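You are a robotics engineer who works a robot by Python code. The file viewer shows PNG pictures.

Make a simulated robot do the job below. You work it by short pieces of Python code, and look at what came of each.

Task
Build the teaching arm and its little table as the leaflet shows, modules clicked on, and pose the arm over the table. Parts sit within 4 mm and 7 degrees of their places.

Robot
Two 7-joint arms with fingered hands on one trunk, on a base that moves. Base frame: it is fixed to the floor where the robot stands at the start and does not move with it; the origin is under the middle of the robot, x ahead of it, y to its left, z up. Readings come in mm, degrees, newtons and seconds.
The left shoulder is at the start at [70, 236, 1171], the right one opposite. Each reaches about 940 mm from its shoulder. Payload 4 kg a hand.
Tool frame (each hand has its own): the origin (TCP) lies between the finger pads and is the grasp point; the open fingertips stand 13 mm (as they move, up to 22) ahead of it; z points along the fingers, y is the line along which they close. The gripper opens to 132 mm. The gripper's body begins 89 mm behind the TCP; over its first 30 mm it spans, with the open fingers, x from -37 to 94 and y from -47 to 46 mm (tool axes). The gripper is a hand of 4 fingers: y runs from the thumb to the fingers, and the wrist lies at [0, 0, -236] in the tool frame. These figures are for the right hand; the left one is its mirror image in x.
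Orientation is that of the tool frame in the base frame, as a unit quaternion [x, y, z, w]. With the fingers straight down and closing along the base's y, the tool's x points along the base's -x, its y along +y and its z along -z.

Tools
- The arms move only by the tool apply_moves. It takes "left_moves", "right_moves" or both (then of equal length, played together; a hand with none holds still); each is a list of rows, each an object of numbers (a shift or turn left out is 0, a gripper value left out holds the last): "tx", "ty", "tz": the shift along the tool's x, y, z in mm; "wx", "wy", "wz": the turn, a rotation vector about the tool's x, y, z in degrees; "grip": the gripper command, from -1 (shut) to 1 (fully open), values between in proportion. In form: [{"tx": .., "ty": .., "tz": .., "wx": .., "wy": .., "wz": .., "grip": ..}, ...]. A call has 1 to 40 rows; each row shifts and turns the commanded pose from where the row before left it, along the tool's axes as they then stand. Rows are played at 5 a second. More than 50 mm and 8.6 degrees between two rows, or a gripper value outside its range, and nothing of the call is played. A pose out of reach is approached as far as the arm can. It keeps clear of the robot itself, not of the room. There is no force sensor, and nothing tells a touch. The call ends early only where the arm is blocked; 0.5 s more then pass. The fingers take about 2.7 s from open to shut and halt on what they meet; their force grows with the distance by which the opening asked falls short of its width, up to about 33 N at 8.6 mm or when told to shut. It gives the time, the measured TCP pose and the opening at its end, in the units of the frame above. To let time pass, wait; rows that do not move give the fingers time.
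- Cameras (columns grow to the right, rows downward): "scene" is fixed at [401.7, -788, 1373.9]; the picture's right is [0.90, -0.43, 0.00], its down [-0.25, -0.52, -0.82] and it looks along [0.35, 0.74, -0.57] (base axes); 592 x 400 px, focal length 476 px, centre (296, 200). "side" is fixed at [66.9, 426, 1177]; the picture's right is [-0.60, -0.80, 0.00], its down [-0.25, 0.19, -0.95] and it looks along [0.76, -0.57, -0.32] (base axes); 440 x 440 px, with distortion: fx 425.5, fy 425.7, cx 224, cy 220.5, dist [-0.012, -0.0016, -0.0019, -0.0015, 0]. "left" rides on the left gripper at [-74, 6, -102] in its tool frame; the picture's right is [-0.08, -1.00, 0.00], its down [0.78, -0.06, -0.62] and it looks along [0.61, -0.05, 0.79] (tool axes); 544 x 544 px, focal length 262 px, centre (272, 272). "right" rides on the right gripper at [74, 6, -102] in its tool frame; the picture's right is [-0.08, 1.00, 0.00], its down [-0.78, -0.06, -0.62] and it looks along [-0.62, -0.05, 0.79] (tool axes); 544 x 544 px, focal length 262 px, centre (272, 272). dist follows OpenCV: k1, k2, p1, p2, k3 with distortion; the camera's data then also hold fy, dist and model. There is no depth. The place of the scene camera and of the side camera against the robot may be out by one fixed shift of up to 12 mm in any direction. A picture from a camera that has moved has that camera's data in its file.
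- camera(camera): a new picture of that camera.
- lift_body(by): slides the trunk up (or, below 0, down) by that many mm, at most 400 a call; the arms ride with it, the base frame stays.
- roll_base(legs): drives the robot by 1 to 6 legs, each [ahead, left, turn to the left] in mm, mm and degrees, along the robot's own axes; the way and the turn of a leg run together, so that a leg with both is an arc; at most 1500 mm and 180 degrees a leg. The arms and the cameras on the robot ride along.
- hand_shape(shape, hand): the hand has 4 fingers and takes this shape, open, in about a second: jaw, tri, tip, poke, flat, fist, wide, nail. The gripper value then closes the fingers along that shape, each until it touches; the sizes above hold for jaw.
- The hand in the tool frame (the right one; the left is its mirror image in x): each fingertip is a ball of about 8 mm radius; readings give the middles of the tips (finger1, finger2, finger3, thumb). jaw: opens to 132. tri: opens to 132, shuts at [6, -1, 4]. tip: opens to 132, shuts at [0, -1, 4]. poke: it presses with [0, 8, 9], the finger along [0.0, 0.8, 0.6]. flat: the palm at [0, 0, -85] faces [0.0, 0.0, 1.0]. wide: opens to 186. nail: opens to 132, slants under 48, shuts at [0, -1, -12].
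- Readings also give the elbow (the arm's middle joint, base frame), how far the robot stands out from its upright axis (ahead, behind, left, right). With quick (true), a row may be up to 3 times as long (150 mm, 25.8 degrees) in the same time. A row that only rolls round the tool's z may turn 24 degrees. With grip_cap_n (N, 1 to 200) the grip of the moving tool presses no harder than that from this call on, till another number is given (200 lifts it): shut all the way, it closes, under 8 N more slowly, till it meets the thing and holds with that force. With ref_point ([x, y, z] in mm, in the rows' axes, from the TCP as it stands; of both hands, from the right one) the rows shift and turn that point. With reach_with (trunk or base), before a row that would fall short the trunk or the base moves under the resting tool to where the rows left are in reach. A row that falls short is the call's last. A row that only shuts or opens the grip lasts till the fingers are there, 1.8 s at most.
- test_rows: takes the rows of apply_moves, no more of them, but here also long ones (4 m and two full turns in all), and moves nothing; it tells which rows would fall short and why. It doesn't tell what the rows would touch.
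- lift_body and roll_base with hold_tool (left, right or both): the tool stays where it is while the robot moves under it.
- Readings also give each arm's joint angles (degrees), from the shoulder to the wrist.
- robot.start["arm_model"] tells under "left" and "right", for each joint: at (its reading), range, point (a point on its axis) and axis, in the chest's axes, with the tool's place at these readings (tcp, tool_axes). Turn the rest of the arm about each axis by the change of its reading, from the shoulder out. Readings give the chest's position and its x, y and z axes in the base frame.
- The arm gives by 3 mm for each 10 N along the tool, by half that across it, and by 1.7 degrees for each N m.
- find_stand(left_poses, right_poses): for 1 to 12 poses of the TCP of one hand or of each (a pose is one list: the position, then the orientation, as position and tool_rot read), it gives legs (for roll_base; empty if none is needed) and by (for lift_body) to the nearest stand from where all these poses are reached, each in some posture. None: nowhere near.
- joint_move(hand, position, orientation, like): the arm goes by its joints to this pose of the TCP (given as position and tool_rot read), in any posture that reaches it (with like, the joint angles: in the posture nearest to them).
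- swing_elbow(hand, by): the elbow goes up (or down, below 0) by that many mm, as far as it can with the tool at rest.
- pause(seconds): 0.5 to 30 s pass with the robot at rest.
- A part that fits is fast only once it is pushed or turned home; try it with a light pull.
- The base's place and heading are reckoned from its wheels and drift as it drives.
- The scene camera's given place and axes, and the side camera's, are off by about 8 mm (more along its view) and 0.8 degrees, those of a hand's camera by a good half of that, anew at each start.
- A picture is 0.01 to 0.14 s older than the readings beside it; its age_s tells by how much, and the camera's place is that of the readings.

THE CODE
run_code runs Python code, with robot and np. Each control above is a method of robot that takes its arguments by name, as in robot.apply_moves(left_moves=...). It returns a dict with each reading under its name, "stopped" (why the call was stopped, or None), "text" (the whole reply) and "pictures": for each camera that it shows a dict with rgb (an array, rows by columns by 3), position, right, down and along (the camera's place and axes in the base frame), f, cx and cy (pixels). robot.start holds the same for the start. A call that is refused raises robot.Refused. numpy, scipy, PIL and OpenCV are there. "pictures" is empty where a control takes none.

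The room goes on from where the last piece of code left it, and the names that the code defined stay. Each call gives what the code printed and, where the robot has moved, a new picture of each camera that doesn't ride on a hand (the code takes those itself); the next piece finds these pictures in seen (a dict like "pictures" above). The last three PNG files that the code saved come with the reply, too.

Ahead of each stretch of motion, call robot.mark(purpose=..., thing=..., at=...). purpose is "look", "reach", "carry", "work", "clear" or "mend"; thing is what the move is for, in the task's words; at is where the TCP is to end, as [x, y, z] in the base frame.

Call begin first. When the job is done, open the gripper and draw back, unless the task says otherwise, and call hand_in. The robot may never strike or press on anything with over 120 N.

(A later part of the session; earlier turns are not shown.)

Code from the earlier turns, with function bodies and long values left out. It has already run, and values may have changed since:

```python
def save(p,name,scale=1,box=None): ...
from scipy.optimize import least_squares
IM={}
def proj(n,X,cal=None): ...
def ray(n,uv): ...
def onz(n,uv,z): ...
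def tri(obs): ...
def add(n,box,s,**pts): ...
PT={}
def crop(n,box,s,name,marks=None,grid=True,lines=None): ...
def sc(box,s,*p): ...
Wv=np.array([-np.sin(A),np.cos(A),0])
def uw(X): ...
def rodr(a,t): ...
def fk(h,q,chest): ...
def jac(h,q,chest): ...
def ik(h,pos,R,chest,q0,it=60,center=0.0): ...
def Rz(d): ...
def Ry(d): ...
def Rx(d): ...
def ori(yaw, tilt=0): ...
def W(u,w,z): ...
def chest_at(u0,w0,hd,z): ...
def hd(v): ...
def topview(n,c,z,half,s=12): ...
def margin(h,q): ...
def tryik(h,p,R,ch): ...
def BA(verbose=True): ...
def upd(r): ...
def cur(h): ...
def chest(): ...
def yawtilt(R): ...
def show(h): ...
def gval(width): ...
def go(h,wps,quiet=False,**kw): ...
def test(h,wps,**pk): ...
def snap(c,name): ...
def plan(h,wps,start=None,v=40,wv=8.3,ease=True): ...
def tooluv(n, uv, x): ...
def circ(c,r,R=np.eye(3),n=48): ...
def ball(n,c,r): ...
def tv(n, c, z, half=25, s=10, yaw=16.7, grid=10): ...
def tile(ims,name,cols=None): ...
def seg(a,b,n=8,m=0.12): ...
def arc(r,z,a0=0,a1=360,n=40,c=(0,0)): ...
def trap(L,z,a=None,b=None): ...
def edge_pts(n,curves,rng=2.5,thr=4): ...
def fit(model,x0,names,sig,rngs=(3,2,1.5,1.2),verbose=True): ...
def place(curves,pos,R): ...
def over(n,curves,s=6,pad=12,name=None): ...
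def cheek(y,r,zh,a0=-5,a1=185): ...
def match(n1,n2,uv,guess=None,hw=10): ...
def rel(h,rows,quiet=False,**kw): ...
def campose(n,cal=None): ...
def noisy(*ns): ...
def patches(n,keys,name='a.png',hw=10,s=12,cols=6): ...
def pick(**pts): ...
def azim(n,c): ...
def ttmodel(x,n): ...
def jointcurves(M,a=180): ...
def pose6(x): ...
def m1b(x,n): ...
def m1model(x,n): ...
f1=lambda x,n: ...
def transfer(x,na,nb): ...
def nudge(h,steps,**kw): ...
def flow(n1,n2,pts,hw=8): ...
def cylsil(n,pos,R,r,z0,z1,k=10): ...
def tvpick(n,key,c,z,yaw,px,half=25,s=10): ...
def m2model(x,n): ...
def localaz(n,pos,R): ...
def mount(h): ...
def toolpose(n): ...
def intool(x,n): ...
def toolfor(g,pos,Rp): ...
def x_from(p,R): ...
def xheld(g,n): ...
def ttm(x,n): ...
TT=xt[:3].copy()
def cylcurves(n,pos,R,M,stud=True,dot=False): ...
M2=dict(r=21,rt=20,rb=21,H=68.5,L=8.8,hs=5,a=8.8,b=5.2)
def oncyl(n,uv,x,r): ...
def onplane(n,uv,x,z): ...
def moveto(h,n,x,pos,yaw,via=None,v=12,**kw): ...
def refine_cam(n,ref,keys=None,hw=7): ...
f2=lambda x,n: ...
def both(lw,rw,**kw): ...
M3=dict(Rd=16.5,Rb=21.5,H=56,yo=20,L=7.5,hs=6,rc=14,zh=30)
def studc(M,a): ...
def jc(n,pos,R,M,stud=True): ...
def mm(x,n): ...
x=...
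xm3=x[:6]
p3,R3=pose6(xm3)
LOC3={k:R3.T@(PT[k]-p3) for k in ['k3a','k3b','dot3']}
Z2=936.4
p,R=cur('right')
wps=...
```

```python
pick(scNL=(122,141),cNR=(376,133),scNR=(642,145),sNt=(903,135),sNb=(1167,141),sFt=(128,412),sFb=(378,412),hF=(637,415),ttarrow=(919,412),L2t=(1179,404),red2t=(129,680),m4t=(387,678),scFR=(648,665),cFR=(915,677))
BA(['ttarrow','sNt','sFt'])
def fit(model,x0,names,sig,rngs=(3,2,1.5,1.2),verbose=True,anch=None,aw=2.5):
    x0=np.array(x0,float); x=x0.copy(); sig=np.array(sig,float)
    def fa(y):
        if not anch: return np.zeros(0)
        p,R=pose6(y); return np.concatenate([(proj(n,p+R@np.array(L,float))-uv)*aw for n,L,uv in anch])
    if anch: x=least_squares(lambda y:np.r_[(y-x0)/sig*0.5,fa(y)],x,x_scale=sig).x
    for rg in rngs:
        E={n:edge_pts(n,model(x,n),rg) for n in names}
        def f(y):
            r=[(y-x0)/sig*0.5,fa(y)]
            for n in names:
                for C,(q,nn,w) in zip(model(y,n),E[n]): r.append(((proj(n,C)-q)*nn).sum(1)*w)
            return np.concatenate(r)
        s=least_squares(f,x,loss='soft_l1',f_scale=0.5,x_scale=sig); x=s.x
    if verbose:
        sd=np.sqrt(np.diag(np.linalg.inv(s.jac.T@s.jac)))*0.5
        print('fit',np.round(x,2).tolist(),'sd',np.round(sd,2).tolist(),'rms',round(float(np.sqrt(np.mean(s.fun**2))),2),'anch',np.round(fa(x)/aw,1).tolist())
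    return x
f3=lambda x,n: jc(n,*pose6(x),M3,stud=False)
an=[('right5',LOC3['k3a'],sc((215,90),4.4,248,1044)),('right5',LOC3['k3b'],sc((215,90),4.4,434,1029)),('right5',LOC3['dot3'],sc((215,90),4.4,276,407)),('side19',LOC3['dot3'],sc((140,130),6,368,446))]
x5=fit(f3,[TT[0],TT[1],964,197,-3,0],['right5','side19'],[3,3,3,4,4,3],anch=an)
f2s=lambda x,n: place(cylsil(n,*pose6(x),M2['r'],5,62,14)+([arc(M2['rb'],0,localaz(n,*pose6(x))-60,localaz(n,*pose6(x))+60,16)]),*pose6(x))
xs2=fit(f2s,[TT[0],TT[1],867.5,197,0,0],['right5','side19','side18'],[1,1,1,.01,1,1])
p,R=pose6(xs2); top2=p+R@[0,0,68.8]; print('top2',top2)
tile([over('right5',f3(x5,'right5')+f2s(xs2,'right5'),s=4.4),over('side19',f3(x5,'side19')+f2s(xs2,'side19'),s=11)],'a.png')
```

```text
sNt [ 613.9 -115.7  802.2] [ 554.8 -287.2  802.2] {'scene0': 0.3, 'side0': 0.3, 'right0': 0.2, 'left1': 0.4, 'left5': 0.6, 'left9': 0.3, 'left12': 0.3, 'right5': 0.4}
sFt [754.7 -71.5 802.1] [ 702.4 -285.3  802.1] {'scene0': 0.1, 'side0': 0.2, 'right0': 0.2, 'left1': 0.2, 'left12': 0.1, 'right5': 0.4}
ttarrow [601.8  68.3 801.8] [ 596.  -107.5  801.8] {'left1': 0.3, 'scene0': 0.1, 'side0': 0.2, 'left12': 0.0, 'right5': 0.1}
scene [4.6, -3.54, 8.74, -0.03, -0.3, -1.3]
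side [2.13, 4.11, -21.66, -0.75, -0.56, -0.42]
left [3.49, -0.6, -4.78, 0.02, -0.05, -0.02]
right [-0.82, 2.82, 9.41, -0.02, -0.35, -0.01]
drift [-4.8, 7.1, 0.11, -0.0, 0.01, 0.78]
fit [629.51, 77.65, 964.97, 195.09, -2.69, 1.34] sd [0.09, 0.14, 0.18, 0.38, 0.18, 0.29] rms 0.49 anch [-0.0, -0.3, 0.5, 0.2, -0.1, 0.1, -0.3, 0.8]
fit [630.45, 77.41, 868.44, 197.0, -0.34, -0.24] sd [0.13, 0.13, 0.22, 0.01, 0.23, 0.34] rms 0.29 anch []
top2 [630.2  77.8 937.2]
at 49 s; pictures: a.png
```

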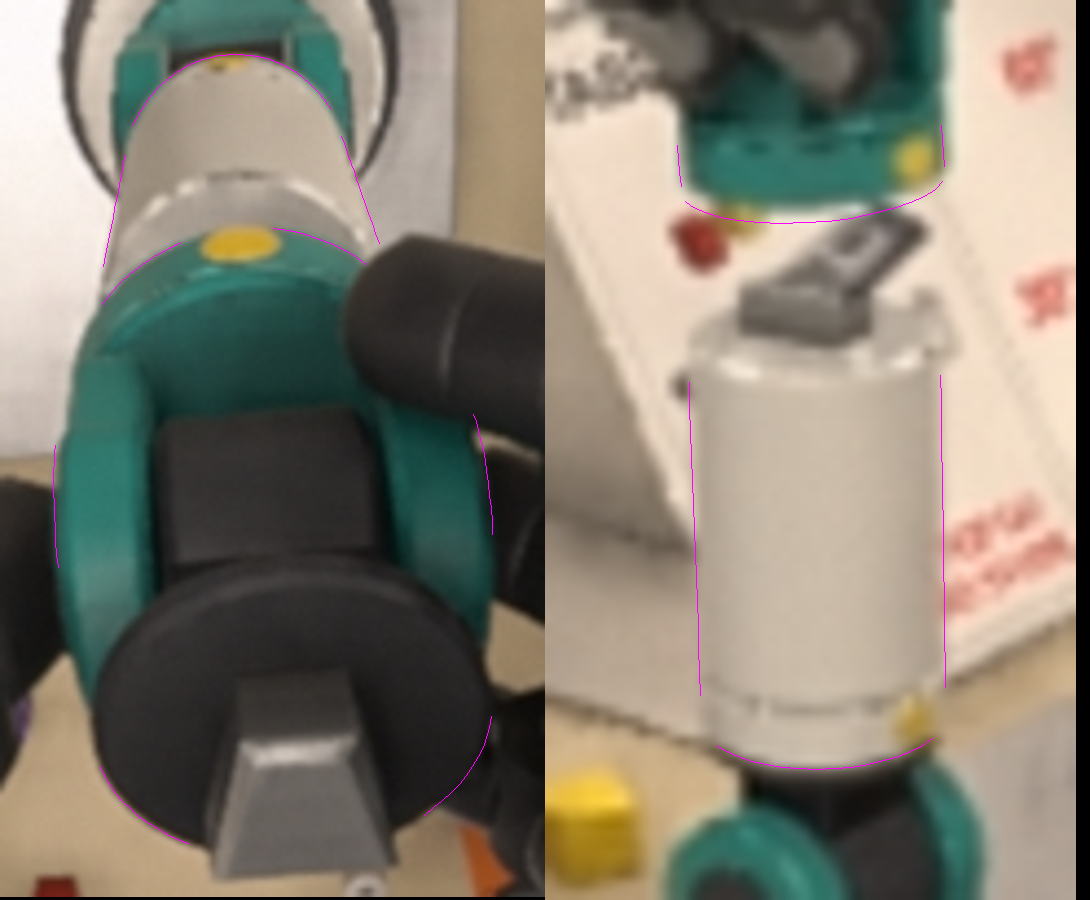

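```python
g3=intool(x5,'right5')
moveto('right','right5',x5,[630.3,77.7,946.5],196.8,v=8)
snap('right','right6'); snap('side','side20')
K5=['scNL','cNR','scNR','sNt','sFt','hF','ttarrow','red2t','scFR','cFR']
refine_cam('right6','right5',K5)
def track_anch(an,n_old,n_new):
    return [(n_new,L,match(n_old,n_new,uv,hw=7)) for n,L,uv in an if n==n_old]
an6=track_anch(an,'right5','right6')
x6=fit(f3,xheld(g3,'right6'),['right6'],[.5,.5,.3,1,1,.5],anch=an6); print(xheld(g3,'right6'))
tile([over('right6',f3(x6,'right6')+f2s(xs2,'right6'),s=4.4),over('side20',f3(x6,'side20')+f2s(xs2,'side20'),s=11)],'a.png')
```

```text
right t 50.5 stopped None uw [ 626.8 -110.9  980. ] yaw/tilt/roll [17.75, 1.84, 2.15] w 29.6 
  q [124.5, -11.3, -100.9, 95.0, -66.6, 29.4, 110.1] elbow [ 589.1 -411.5 1355.4] chest z 1170.4 
  tips [[23.0, 19.8, 5.2], [-0.1, 27.5, 6.0], [-23.4, 16.5, 3.8], [0.4, -22.1, 3.3]]
cam 7 [0.08, -0.23, 0.14, 0.16, 0.05, 0.03] res [0.1, 0.3, 0.2, 0.1, 0.0, 0.2, 1.6]
fit [629.53, 77.37, 947.12, 195.72, 0.42, 0.39] sd [0.13, 0.16, 0.17, 0.47, 0.2, 0.3] rms 0.58 anch [-0.1, -0.5, 0.2, 0.6, -0.4, 1.2]
[629.7  77.1 946.8 196.6  -0.3   0.2]
at 50 s; pictures: scene, side, a.png
```

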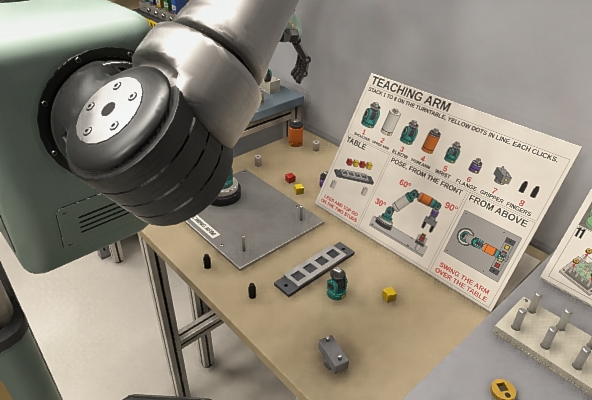

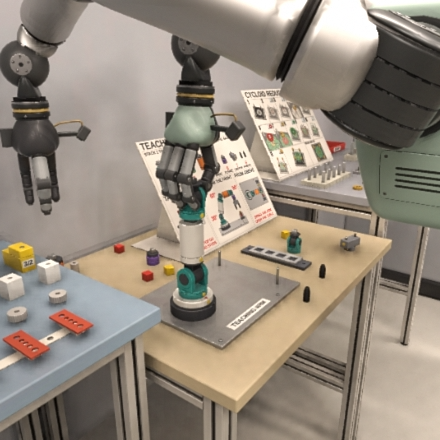

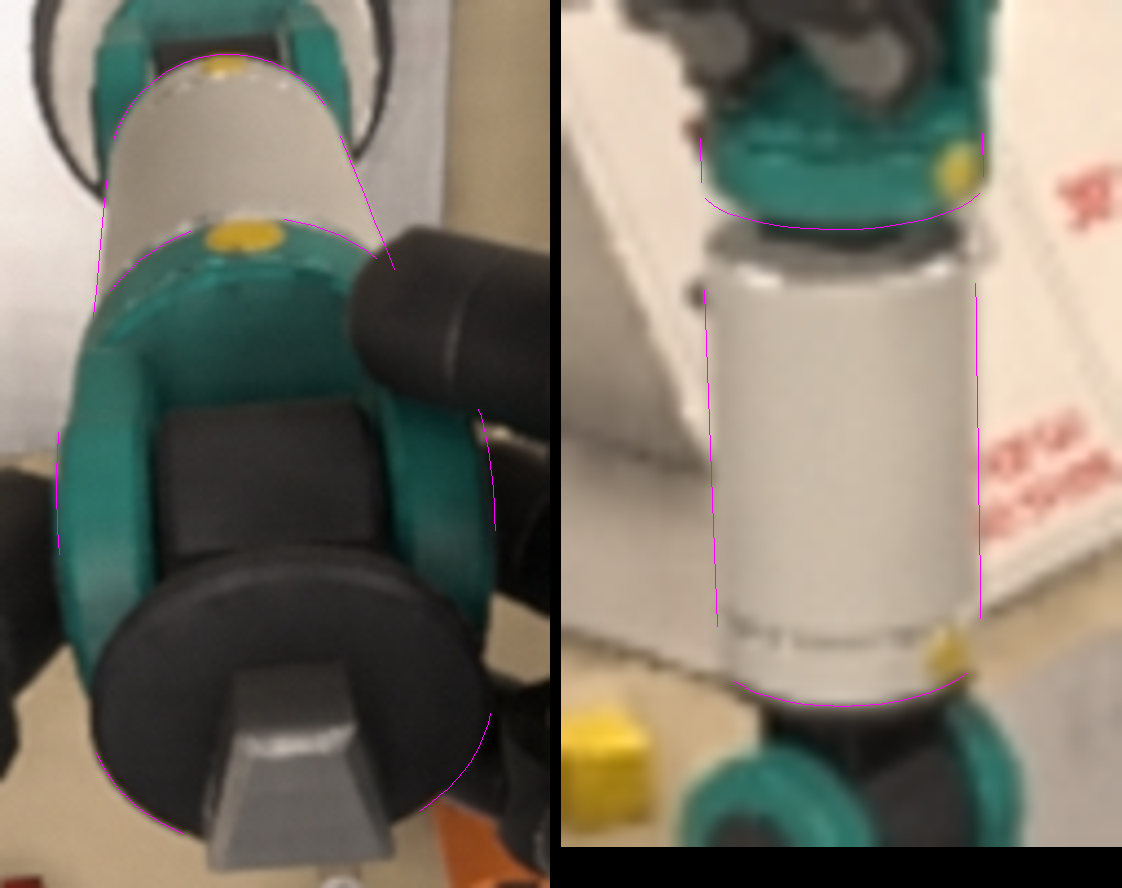

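```python
nudge('right',[([0.7,0.5,-12],0.4,3.5)])
snap('right','right7'); snap('side','side21')
refine_cam('right7','right5',K5)
g3=intool(x6,'right6'); an7=track_anch(an6,'right6','right7')
x7=fit(f3,xheld(g3,'right7'),['right7'],[.5,.5,1,1,1,.5],anch=an7); print(xheld(g3,'right7'))
tile([over('right7',f3(x7,'right7')+f2s(xs2,'right7'),s=4.4),crop('side21',(165,190,220,270),11,None)],'a.png')
```

```text
right t 51.9 stopped None uw [ 628.3 -110.4  970.1] yaw/tilt/roll [18.34, 1.85, 2.14] w 29.2 
  q [123.4, -11.6, -101.7, 95.0, -66.1, 28.2, 109.6] elbow [ 594.  -409.  1347.3] chest z 1170.5 
  tips [[23.3, 18.0, 4.5], [0.5, 28.0, 5.1], [-23.6, 13.3, 2.0], [0.5, -22.7, 2.7]]
cam 8 [0.11, -0.0, 0.17, 0.06, 0.04, 0.04] res [0.2, 0.4, 0.4, 0.4, 0.4, 0.1, 0.3, 1.6]
fit [630.65, 77.8, 937.36, 196.36, -0.0, -0.17] sd [0.11, 0.14, 0.18, 0.35, 0.17, 0.25] rms 0.43 anch [-0.0, -0.2, 0.3, 0.1, 0.0, 0.9]
[630.6  77.3 936.4 196.2   0.5   0.3]
at 52 s; pictures: scene, side, a.png
```

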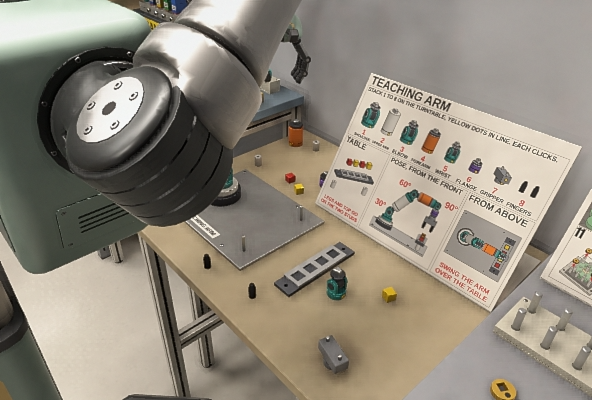

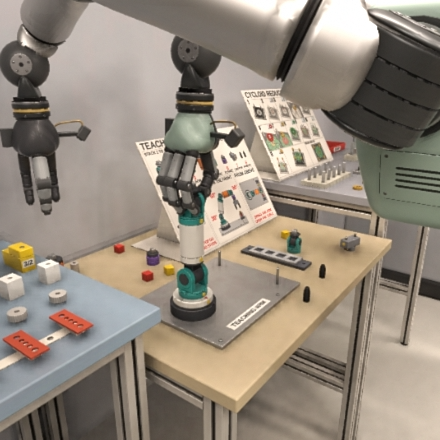

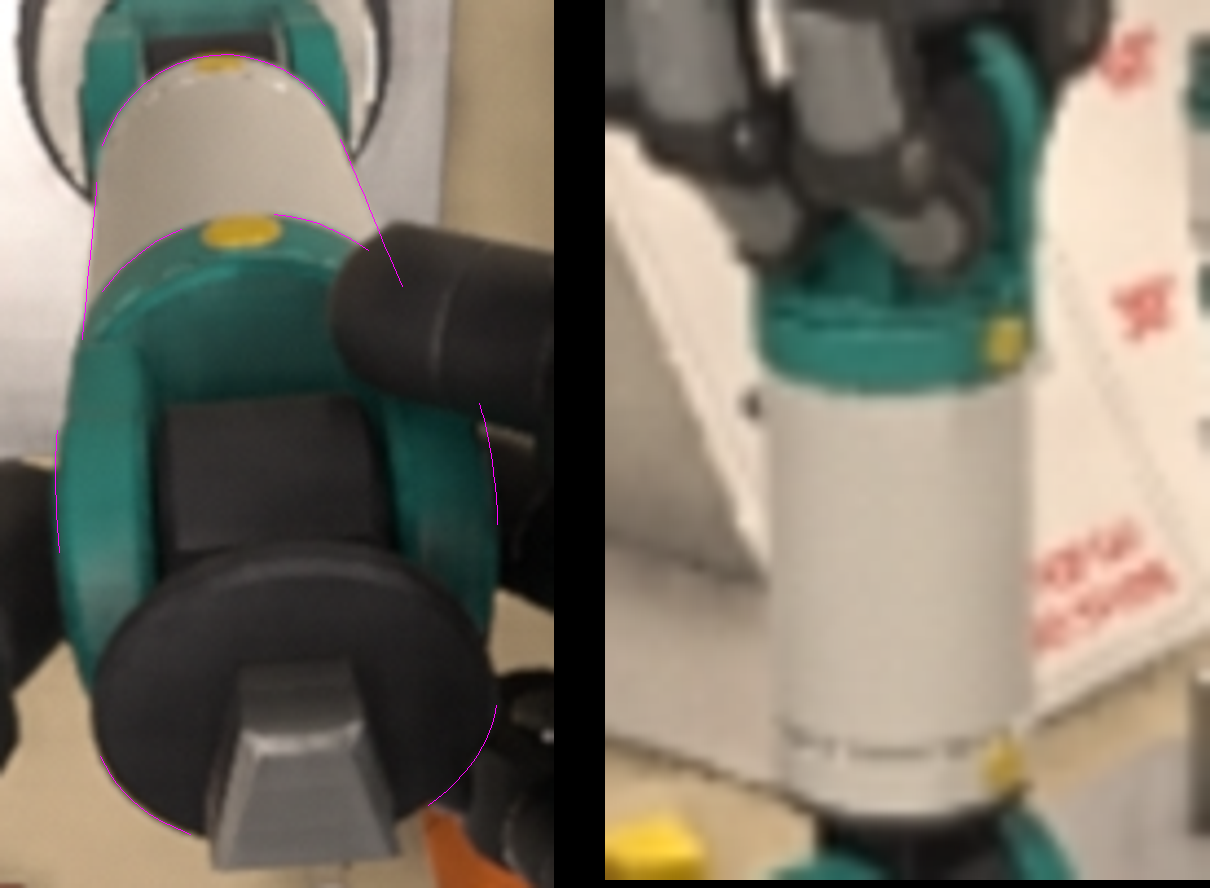

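```python
robot.mark(purpose="work",thing="elbow module",at=[633,75,968])
nudge('right',[([0,0,-4.5],0,2.3)],ease=False); snap('right','right8'); refine_cam('right8','right5',K5)
an8=track_anch(an7,'right7','right8'); x8=fit(f3,x7,['right8'],[.5,.5,1,1,1,.5],anch=an8); print(toolpose('right8')[0])
nudge('right',[([0,0,10.5],0,3.5)],ease=False); snap('right','right9'); refine_cam('right9','right5',K5); snap('side','side22')
an9=track_anch(an8,'right8','right9'); x9=fit(f3,x8,['right9'],[.5,.5,2,1,1,.5],anch=an9); print(toolpose('right9')[0])
tile([crop(n,(165,190,220,270),11,None) for n in ['side21','side22']],'a.png')
```

```text
right t 52.6 stopped None uw [ 627.3 -110.5  968.8] yaw/tilt/roll [18.0, 1.87, 2.26] w 28.9 
  q [123.2, -11.8, -101.8, 94.9, -66.1, 28.0, 109.7] elbow [ 593.6 -410.8 1347.8] chest z 1170.7 
  tips [[22.8, 18.7, 4.5], [0.5, 28.0, 5.1], [-23.0, 14.3, 3.4], [0.5, -22.7, 2.7]]
cam 6 [-0.73, -0.04, -0.23, 0.23, -0.04, -0.05] res [0.5, 0.3, 0.5, 0.5, 0.1, 0.2]
fit [630.9, 78.7, 937.35, 195.82, -0.2, 0.07] sd [0.12, 0.15, 0.19, 0.39, 0.21, 0.33] rms 0.88 anch [0.3, -0.5, -0.1, -0.8, -0.0, 2.5]
[632.9  75.1 968.8]
right t 53.6 stopped None uw [ 628.8 -109.   970.3] yaw/tilt/roll [18.22, 1.72, 2.05] w 28.4 
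  q [123.5, -11.8, -101.4, 94.7, -66.6, 28.5, 109.5] elbow [ 591.6 -408.5 1348.7] chest z 1170.0 
  tips [[22.7, 19.4, 4.7], [0.5, 28.0, 5.1], [-23.1, 14.2, 3.5], [-0.3, -22.7, 3.8]]
cam 5 [-0.02, 0.23, 0.2, 0.03, 0.06, -0.09] res [0.7, 0.5, 0.2, 0.2, 0.3]
fit [630.67, 78.26, 936.62, 195.49, -0.26, 0.17] sd [0.12, 0.14, 0.18, 0.37, 0.19, 0.3] rms 1.01 anch [0.3, -0.6, -0.0, -1.7, -0.0, 2.8]
[632.6  75.3 970.3]
at 54 s; pictures: scene, side, a.png
```

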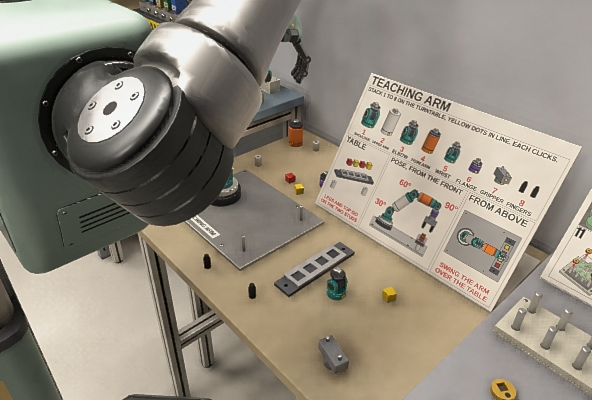

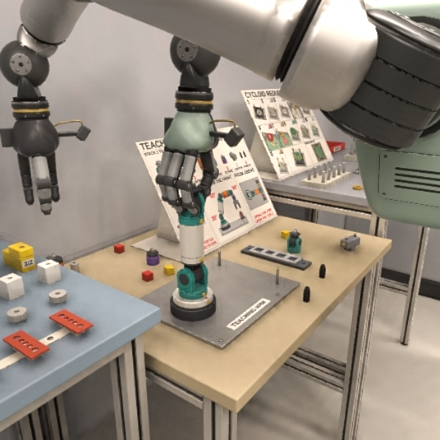

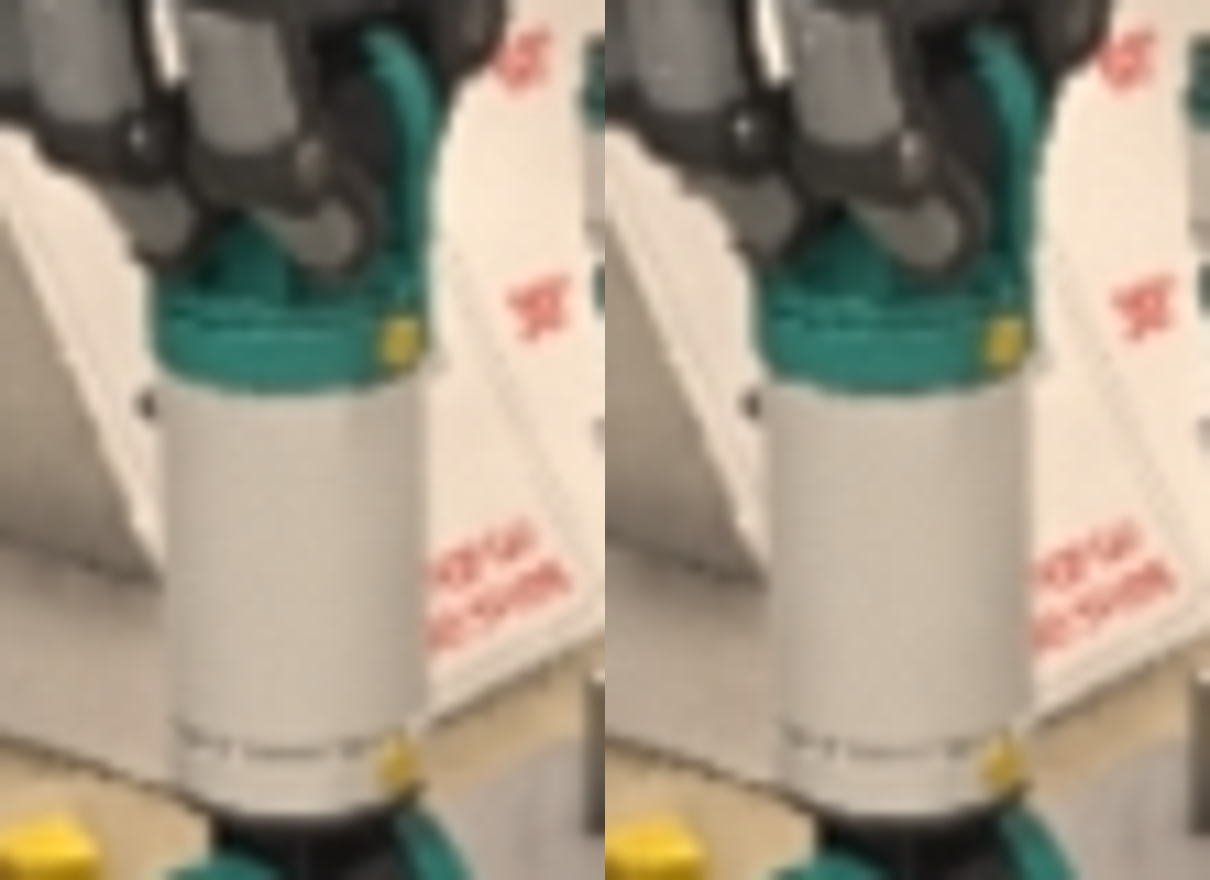

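```python
X=tri({'right5':np.array([917,111])/2,'left12':np.array([1003,251])/2}); print('blue corner',uw(X))
for uv in [(560,470),(800,385),(1080,275)]: print('blue top edge',uw(onz('left18',np.array(uv)/2,X[2])))
for uv in [(222,10),(210,420)]: print('blue top edge9',uw(onz('left9',np.array(uv)/2,X[2])))
print('yellow block',uw(onz('left18',np.array([745,481])/2,X[2])),uw(onz('left18',np.array([607,521])/2,X[2])))
ZT=760.5
M4=dict(r=18,rt=16.5,rb=18,H=58.5,L=7,hs=5,a=7,b=4.2)
def mm(x,n):
    pos,R=pose6(x); M=dict(M4,r=x[6],rb=x[6],rt=x[7],H=x[8]); a=localaz(n,pos,R)
    if n=='left9': return place([arc(M['rt'],M['H'],100,260,20)],pos,R)
    return place(cylsil(n,pos,R,M['r'],4,48,10)+[arc(M['rt'],M['H'],a+100,a+260,20),arc(M['rb'],0,a-60,a+60,20)],pos,R)
x=fit(mm,[*PT['m4t'][:2],ZT,198,0,0,18,16.5,58.5],['left18','left12','scene0'],[2,2,.3,.01,.01,.01,1,1,2]); xm4=x
tile([over('left18',mm(x,'left18'),s=8),over('left12',mm(x,'left12'),s=8)],'a.png')
```

```text
blue corner [564.2  11.3 884.1]
blue top edge [890.4  24.8 884.1]
blue top edge [803.   24.7 884.1]
blue top edge [722.1  21.2 884.1]
blue top edge9 [908.9  25.4 884.1]
blue top edge9 [846.4  23.2 884.1]
yellow block [826.4  56.  884.1] [881.3  54.  884.1]
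fit [888.31, 248.2, 759.74, 198.0, -0.0, 0.0, 18.43, 18.45, 57.14] sd [0.15, 0.17, 0.28, 0.01, 0.01, 0.01, 0.13, 0.22, 0.43] rms 0.35 anch []
at 54 s; pictures: a.png
```

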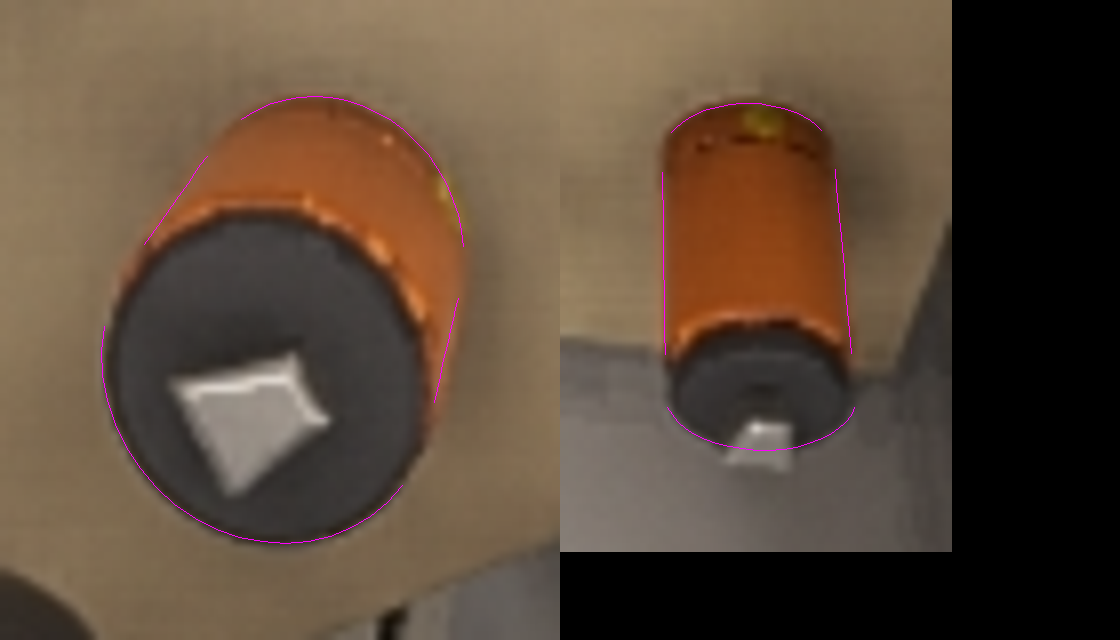

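```python
robot.mark(purpose="clear",thing="elbow module",at=[633,75,1030])
rel('right',[dict(tz=3.5,grip=gval(40))],quiet=True)
upd(robot.hand_shape(shape='tip',hand='right')); show('right')
p,R=cur('right')
rw=[(p+[0,0,50],None,None),(p+[0,0,60]-Wv*70,ori(30),None),(W(616.6,-474.6,872),ori(107),gval(50))]
lw=[([885.3,248.3,865],ori(268),None,20),([885.3,248.3,799],None,None,15)]
both(lw,rw,test=True)
robot.mark(purpose="reach",thing="forearm module",at=[885.3,248.3,799])
both(lw,rw)
snap('right','right10'); snap('left','left19'); snap('side','side23'); crop('right10',(0,0,544,544),2,'r.png'); crop('left19',(0,0,544,544),2,'l.png')
```

```text
right t 55.3 stopped None uw [ 629.  -108.7  969.9] yaw/tilt/roll [18.11, 1.75, 2.27] w 130.4 
  q [124.0, -11.8, -102.2, 95.0, -65.3, 28.8, 109.9] elbow [ 592.4 -409.4 1354.7] chest z 1171.2 
  tips [[22.3, 94.3, -6.5], [-0.5, 72.7, 5.2], [-22.8, 95.0, -6.6], [0.8, -70.5, 5.1]]
15 every row is in reach
left fingertips at the last pose, as now bent (base frame): [[920.0, 226.0, 793.0], [920.0, 249.0, 792.0], [921.0, 272.0, 793.0], [848.0, 251.0, 794.0]]
right fingertips at the last pose, as now bent (base frame): [[643.0, -328.0, 877.0], [657.0, -300.0, 866.0], [629.0, -284.0, 877.0], [795.0, -257.0, 866.0]]
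left t 59.4 stopped None uw [920.5 -15.6 798.2] yaw/tilt/roll [-91.94, -0.57, -0.09] w 53.8 
  q [97.9, 17.1, -128.4, 51.8, -64.8, 27.0, 108.8] elbow [ 641.3   41.2 1197.6] chest z 1171.2 
  tips [[-22.2, 34.9, 5.2], [0.4, 35.1, 5.6], [22.9, 35.2, 4.8], [0.4, -36.6, 3.5]]
right t 59.4 stopped None uw [ 612.7 -477.3  871.3] yaw/tilt/roll [106.99, 0.32, -0.05] w 50.4 
  q [121.9, 44.4, -124.9, 137.9, -65.7, 6.5, -1.3] elbow [ 550.  -733.4 1297.7] chest z 1171.2 
  tips [[23.6, 101.7, -13.6], [-0.4, 31.5, 5.2], [-22.6, 102.7, -11.1], [-0.3, -34.4, 4.1]]
at 59 s; pictures: scene, side, r.png, l.png
```

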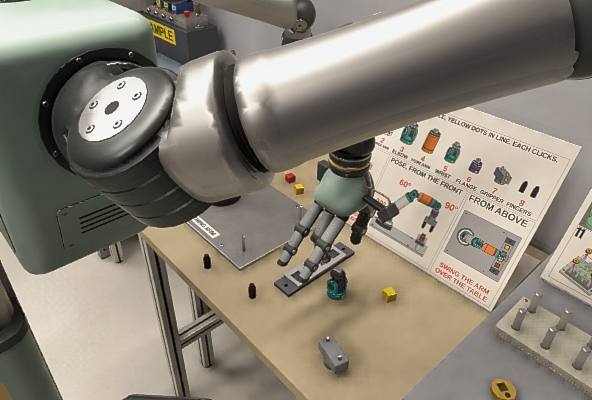

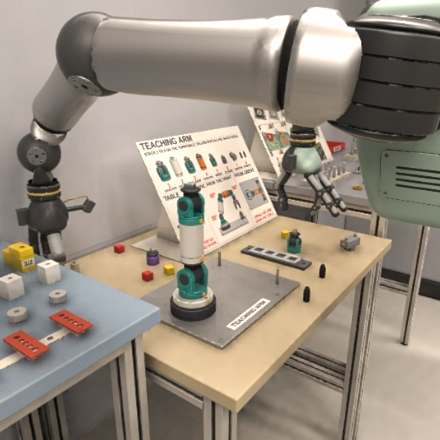

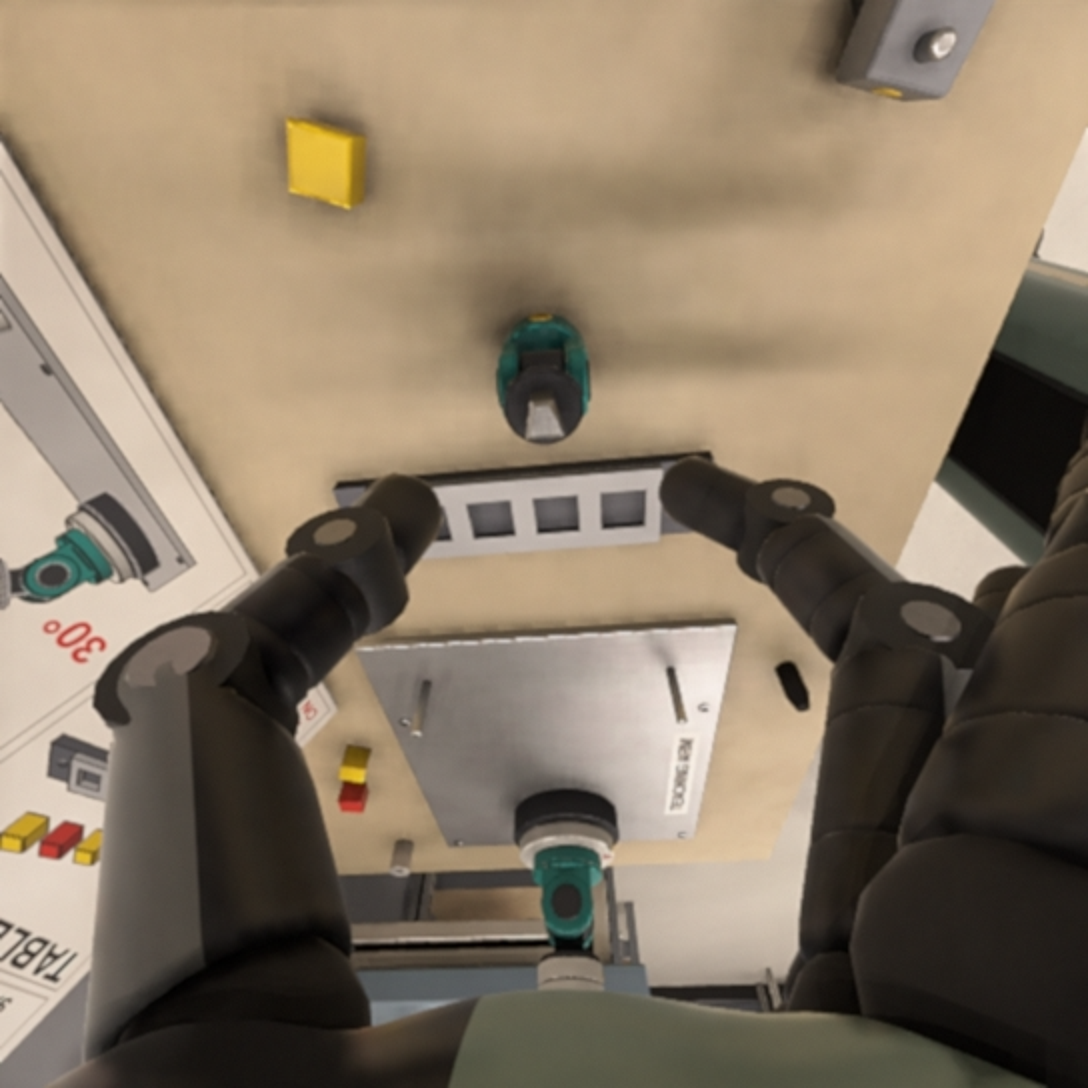

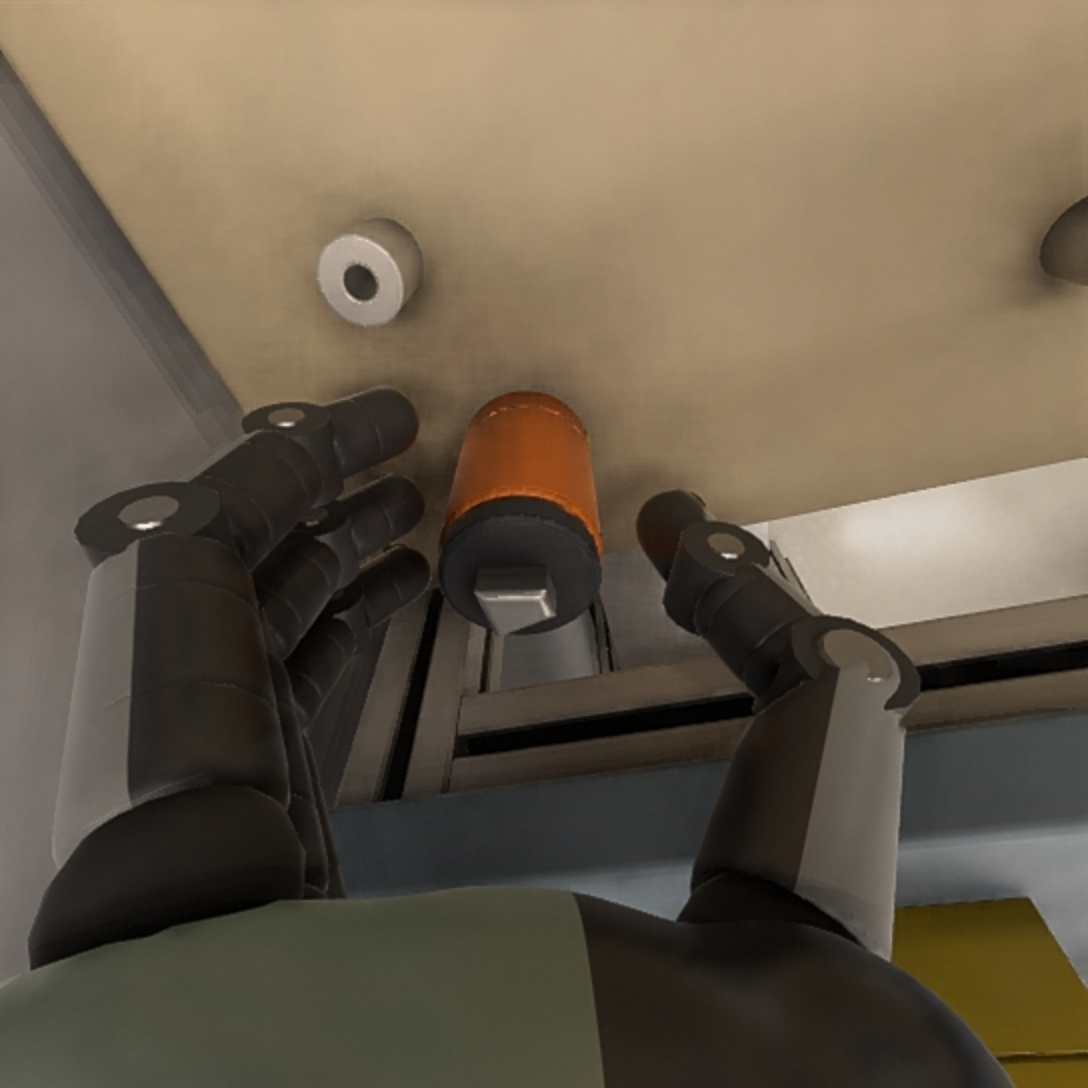

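```python
noisy('left19'); add('left19',(0,0),2,L2t=(360.5,283))
def f4c(n,pos,R,M):
    a=localaz(n,pos,R)
    if IM[n][0] in('side','scene'): return place(cylsil(n,pos,R,M['r'],2,M['Ho']-2,12)+[arc(M['rb'],0,a-60,a+60,16)],pos,R)
    return place(cylsil(n,pos,R,M['r'],6,M['Ho']-4,12)+[arc(M['rt'],M['H'],a+95,a+150,12),arc(M['rt'],M['H'],a-150,a-95,12),arc(M['rb'],0,a-60,a+60,20)],pos,R)
M4=dict(r=18.4,rt=17.3,rb=18.4,H=58.5,Ho=52)
def mm(x,n):
    y=np.array(x[:6]); 
    if n=='left19': y[:2]+=x[10:12]
    return f4c(n,*pose6(y),dict(M4,r=x[6],rb=x[7],rt=x[8],H=x[9]))
x=fit(mm,[*xm4[:2],ZT,198,0,0,18.4,18.4,17.3,58.5,0,0],['left19','left18','left12','scene0'],[2,2,.1,.01,.01,.01,1,1,1,2,.7,.7],rngs=(4,3,2,1.5)); xm4=x[:6].copy(); xm4[:2]+=x[10:12]
M4.update(r=x[6],rb=x[7],rt=x[8],H=x[9]); f4=lambda x,n: f4c(n,*pose6(x),M4)
print(intool(xm4,'left19')[0])
tile([over('left19',f4(xm4,'left19'),s=6),crop('left19',(225,270,290,325),12,None)],'a.png')
```

```text
fit [888.17, 248.33, 760.41, 198.0, -0.0, -0.0, 18.87, 18.88, 18.09, 57.73, -0.53, -0.2] sd [0.14, 0.17, 0.14, 0.01, 0.01, 0.01, 0.08, 0.18, 0.14, 0.28, 0.15, 0.14] rms 0.38 anch []
[-0.8  2.  38.4]
at 59 s; pictures: a.png
```

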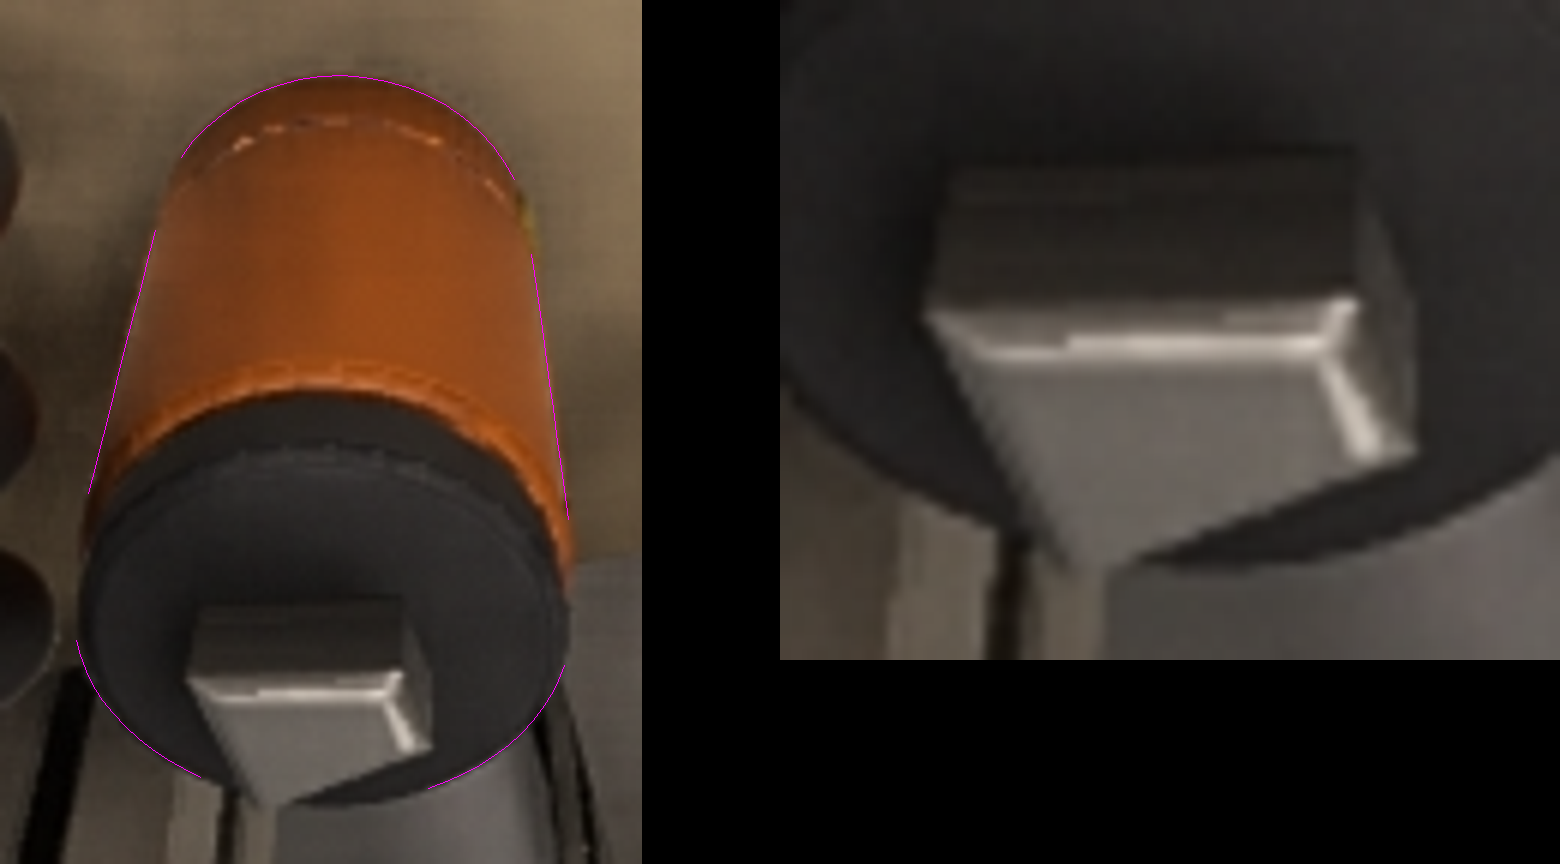

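```python
LOC4={k:onplane('left19',sc((225,270),12,*q),xm4,63.7) for k,q in dict(A=(145,315),B=(575,299),C=(637,452),D=(295,572)).items()}; print(LOC4)
rel('left',[dict(tx=-0.8,ty=-0.8,grip=gval(44)),dict(grip=gval(20))])
snap('left','left20'); tile([crop(n,(170,160,370,350),3.5,None) for n in ['left19','left20']],'a.png')
```

```text
{'A': array([-8.5,  3.9, 63.7]), 'B': array([ 6.1,  0.6, 63.7]), 'C': array([ 6.3, -7.3, 63.7]), 'D': array([ -7.7, -10.2,  63.7])}
left t 60.9 stopped None uw [918.5 -15.6 797.8] yaw/tilt/roll [-91.94, -0.65, -0.01] w 28.3 
  q [97.9, 17.4, -128.2, 52.3, -64.9, 26.6, 109.0] elbow [ 640.2   44.1 1198.3] chest z 1171.2 
  tips [[-23.2, 14.9, 3.0], [-0.7, 29.3, 6.1], [23.0, 13.6, 2.3], [0.3, -19.1, 0.8]]
at 61 s; pictures: scene, side, a.png
```

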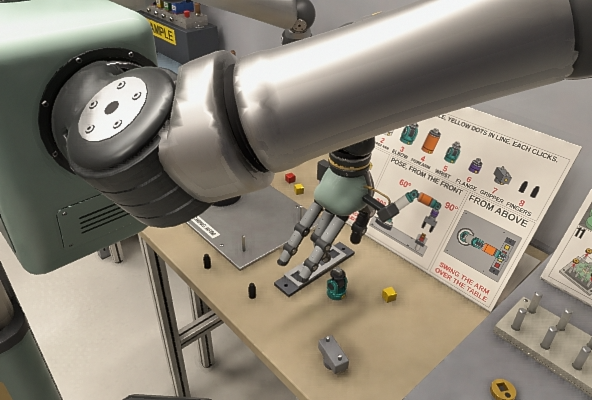

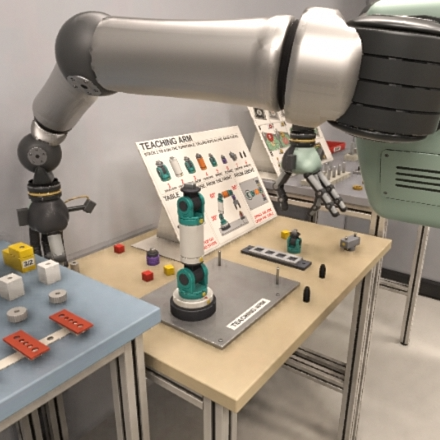

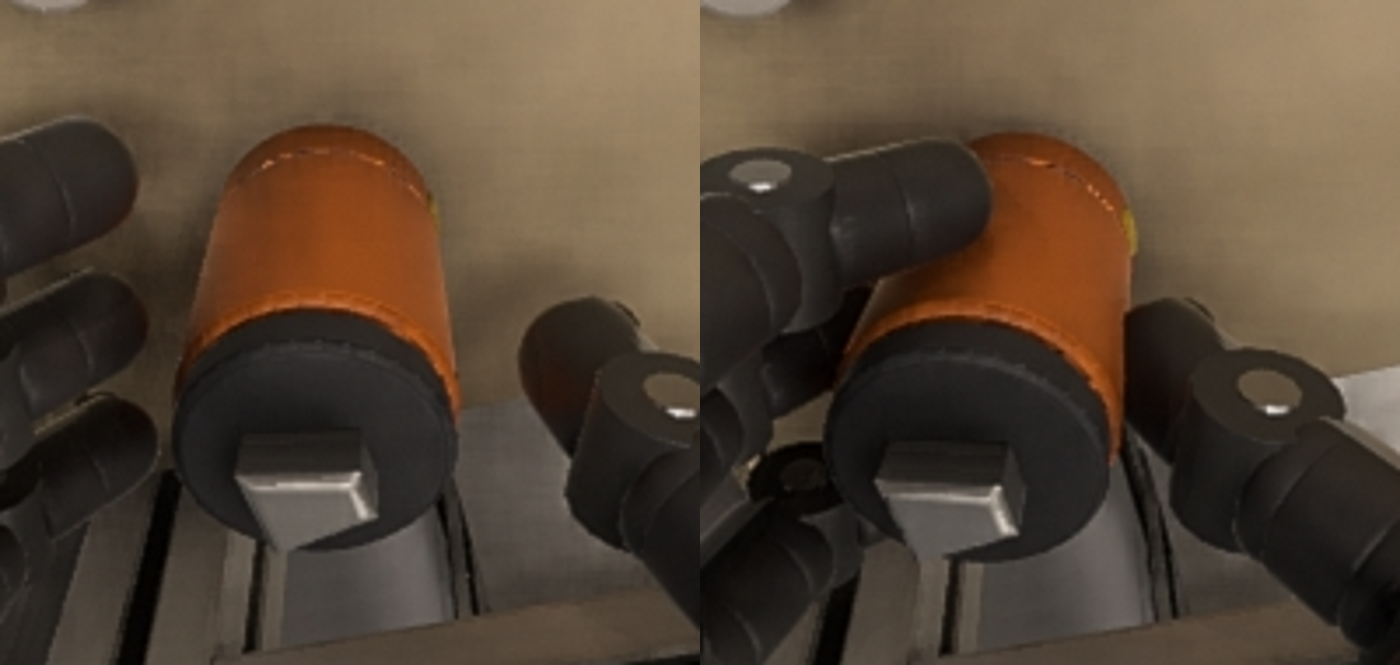

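```python
for z in (59,60,61): print(z,[onplane('left19',sc((225,270),12,*q),xm4,z) for q in [(170,163),(575,148)]])
for z in (66,67,68): print(z,[onplane('left19',sc((225,270),12,*q),xm4,z) for q in [(145,315),(575,299),(637,452)]])
LOC4={k:onplane('left19',sc((225,270),12,*q),xm4,67.3) for k,q in dict(A=(145,315),B=(575,299),C=(637,452)).items()}
an20=[('left20',LOC4[k],sc((170,160),3.5,*q)) for k,q in dict(A=(177,481),B=(304,484),C=(321,529)).items()]
x20=fit(f4,[*xm4[:2]+[1,0],ZT+1.5,198,0,5],['left20'],[2,2,1,4,3,3],anch=an20)
tile([over('left20',f4(x20,'left20'),s=6),crop('left20',(210,270,275,325),12,None,marks=[pose6(x20)[0]+pose6(x20)[1]@v for v in LOC4.values()])],'a.png')
```

```text
59 [array([-7.1,  6.5, 59. ]), array([ 6.9,  3.4, 59. ])]
60 [array([-6.8,  7.3, 60. ]), array([ 7.1,  4.2, 60. ])]
61 [array([-6.4,  8.1, 61. ]), array([ 7.3,  5. , 61. ])]
66 [array([-7.5,  5.9, 66. ]), array([ 6.7,  2.7, 66. ]), array([ 6.8, -5. , 66. ])]
67 [array([-7.1,  6.8, 67. ]), array([ 6.9,  3.6, 67. ]), array([ 7.1, -4. , 67. ])]
68 [array([-6.7,  7.6, 68. ]), array([ 7.2,  4.6, 68. ]), array([ 7.3, -3. , 68. ])]
fit [887.8, 247.09, 761.93, 197.37, 0.72, 4.98] sd [0.11, 0.13, 0.2, 0.98, 0.18, 0.14] rms 0.46 anch [-0.6, -0.3, -0.8, 0.0, 0.1, 0.6]
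at 61 s; pictures: a.png
```

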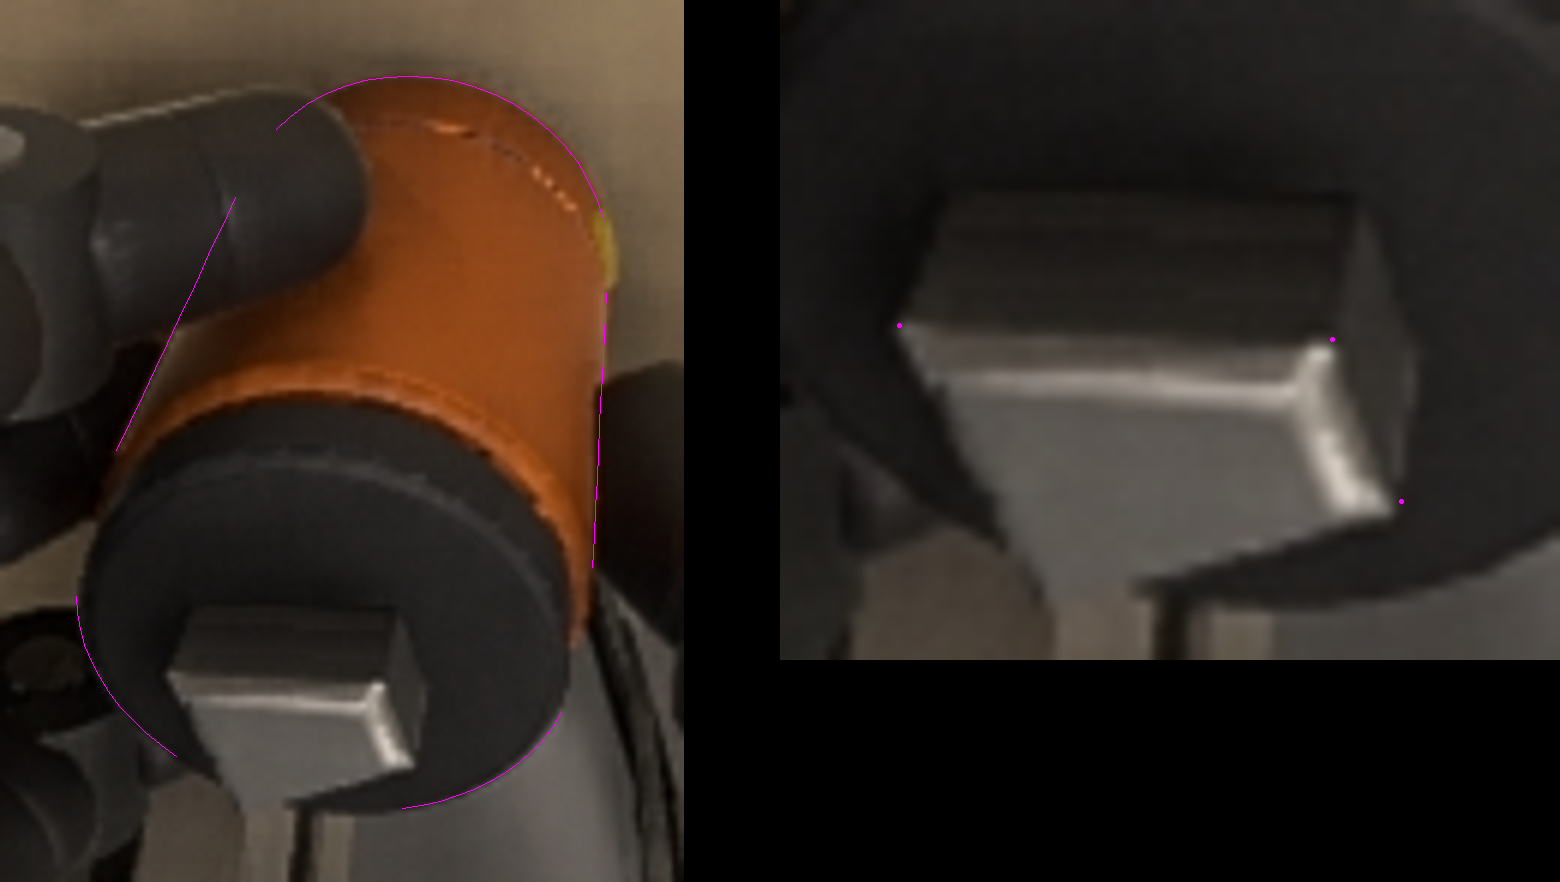

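```python
g4=intool(x20,'left20'); Z3=995.8
AX=np.array([630.5,77.8])
pt,Rt=toolfor(g4,[*AX,Z3+24],Rz(196.8)); print(uw(pt),yawtilt(Rt))
robot.mark(purpose="carry",thing="forearm module",at=list(pt-[0,0,24]))
p,R=toolpose('left20')
wps=[(p+[0,0,15],None,None,15),(p+[0,0,70]-Wv*8,None,None),(W(850,-50,985),Rt,None,45),(W(730,-90,pt[2]+6),None,None,45),(pt,Rt,None,35)]
test('left',wps,start=(p,R))
go('left',wps,start=(p,R))
snap('left','left21'); snap('side','side24'); crop('left21',(0,0,544,544),2,'l.png'); crop('side24',(140,100,250,255),6,'a.png')
```

```text
[ 620.8 -104.3 1055.3] (np.float64(-92.47281203770065), np.float64(-0.03918549159818037), np.float64(4.983237774341551))
16 rows: every row is in reach
left fingertips at the last pose, as now bent (base frame): [[639.0, 58.0, 1055.0], [654.0, 80.0, 1053.0], [640.0, 104.0, 1056.0], [606.0, 82.0, 1054.0]]
left t 64.6 stopped None uw [ 620.2  -99.9 1057.2] yaw/tilt/roll [-92.35, -0.01, 4.62] w 27.1 
  q [144.9, 43.0, -111.4, 134.1, -73.0, 35.6, 160.2] elbow [ 470.3  172.  1387.3] chest z 1170.5 
  tips [[-22.6, 14.0, 3.2], [-0.2, 28.1, 5.9], [22.5, 12.9, 1.8], [-0.1, -19.3, 1.5]]
at 65 s; pictures: scene, side, l.png, a.png
```

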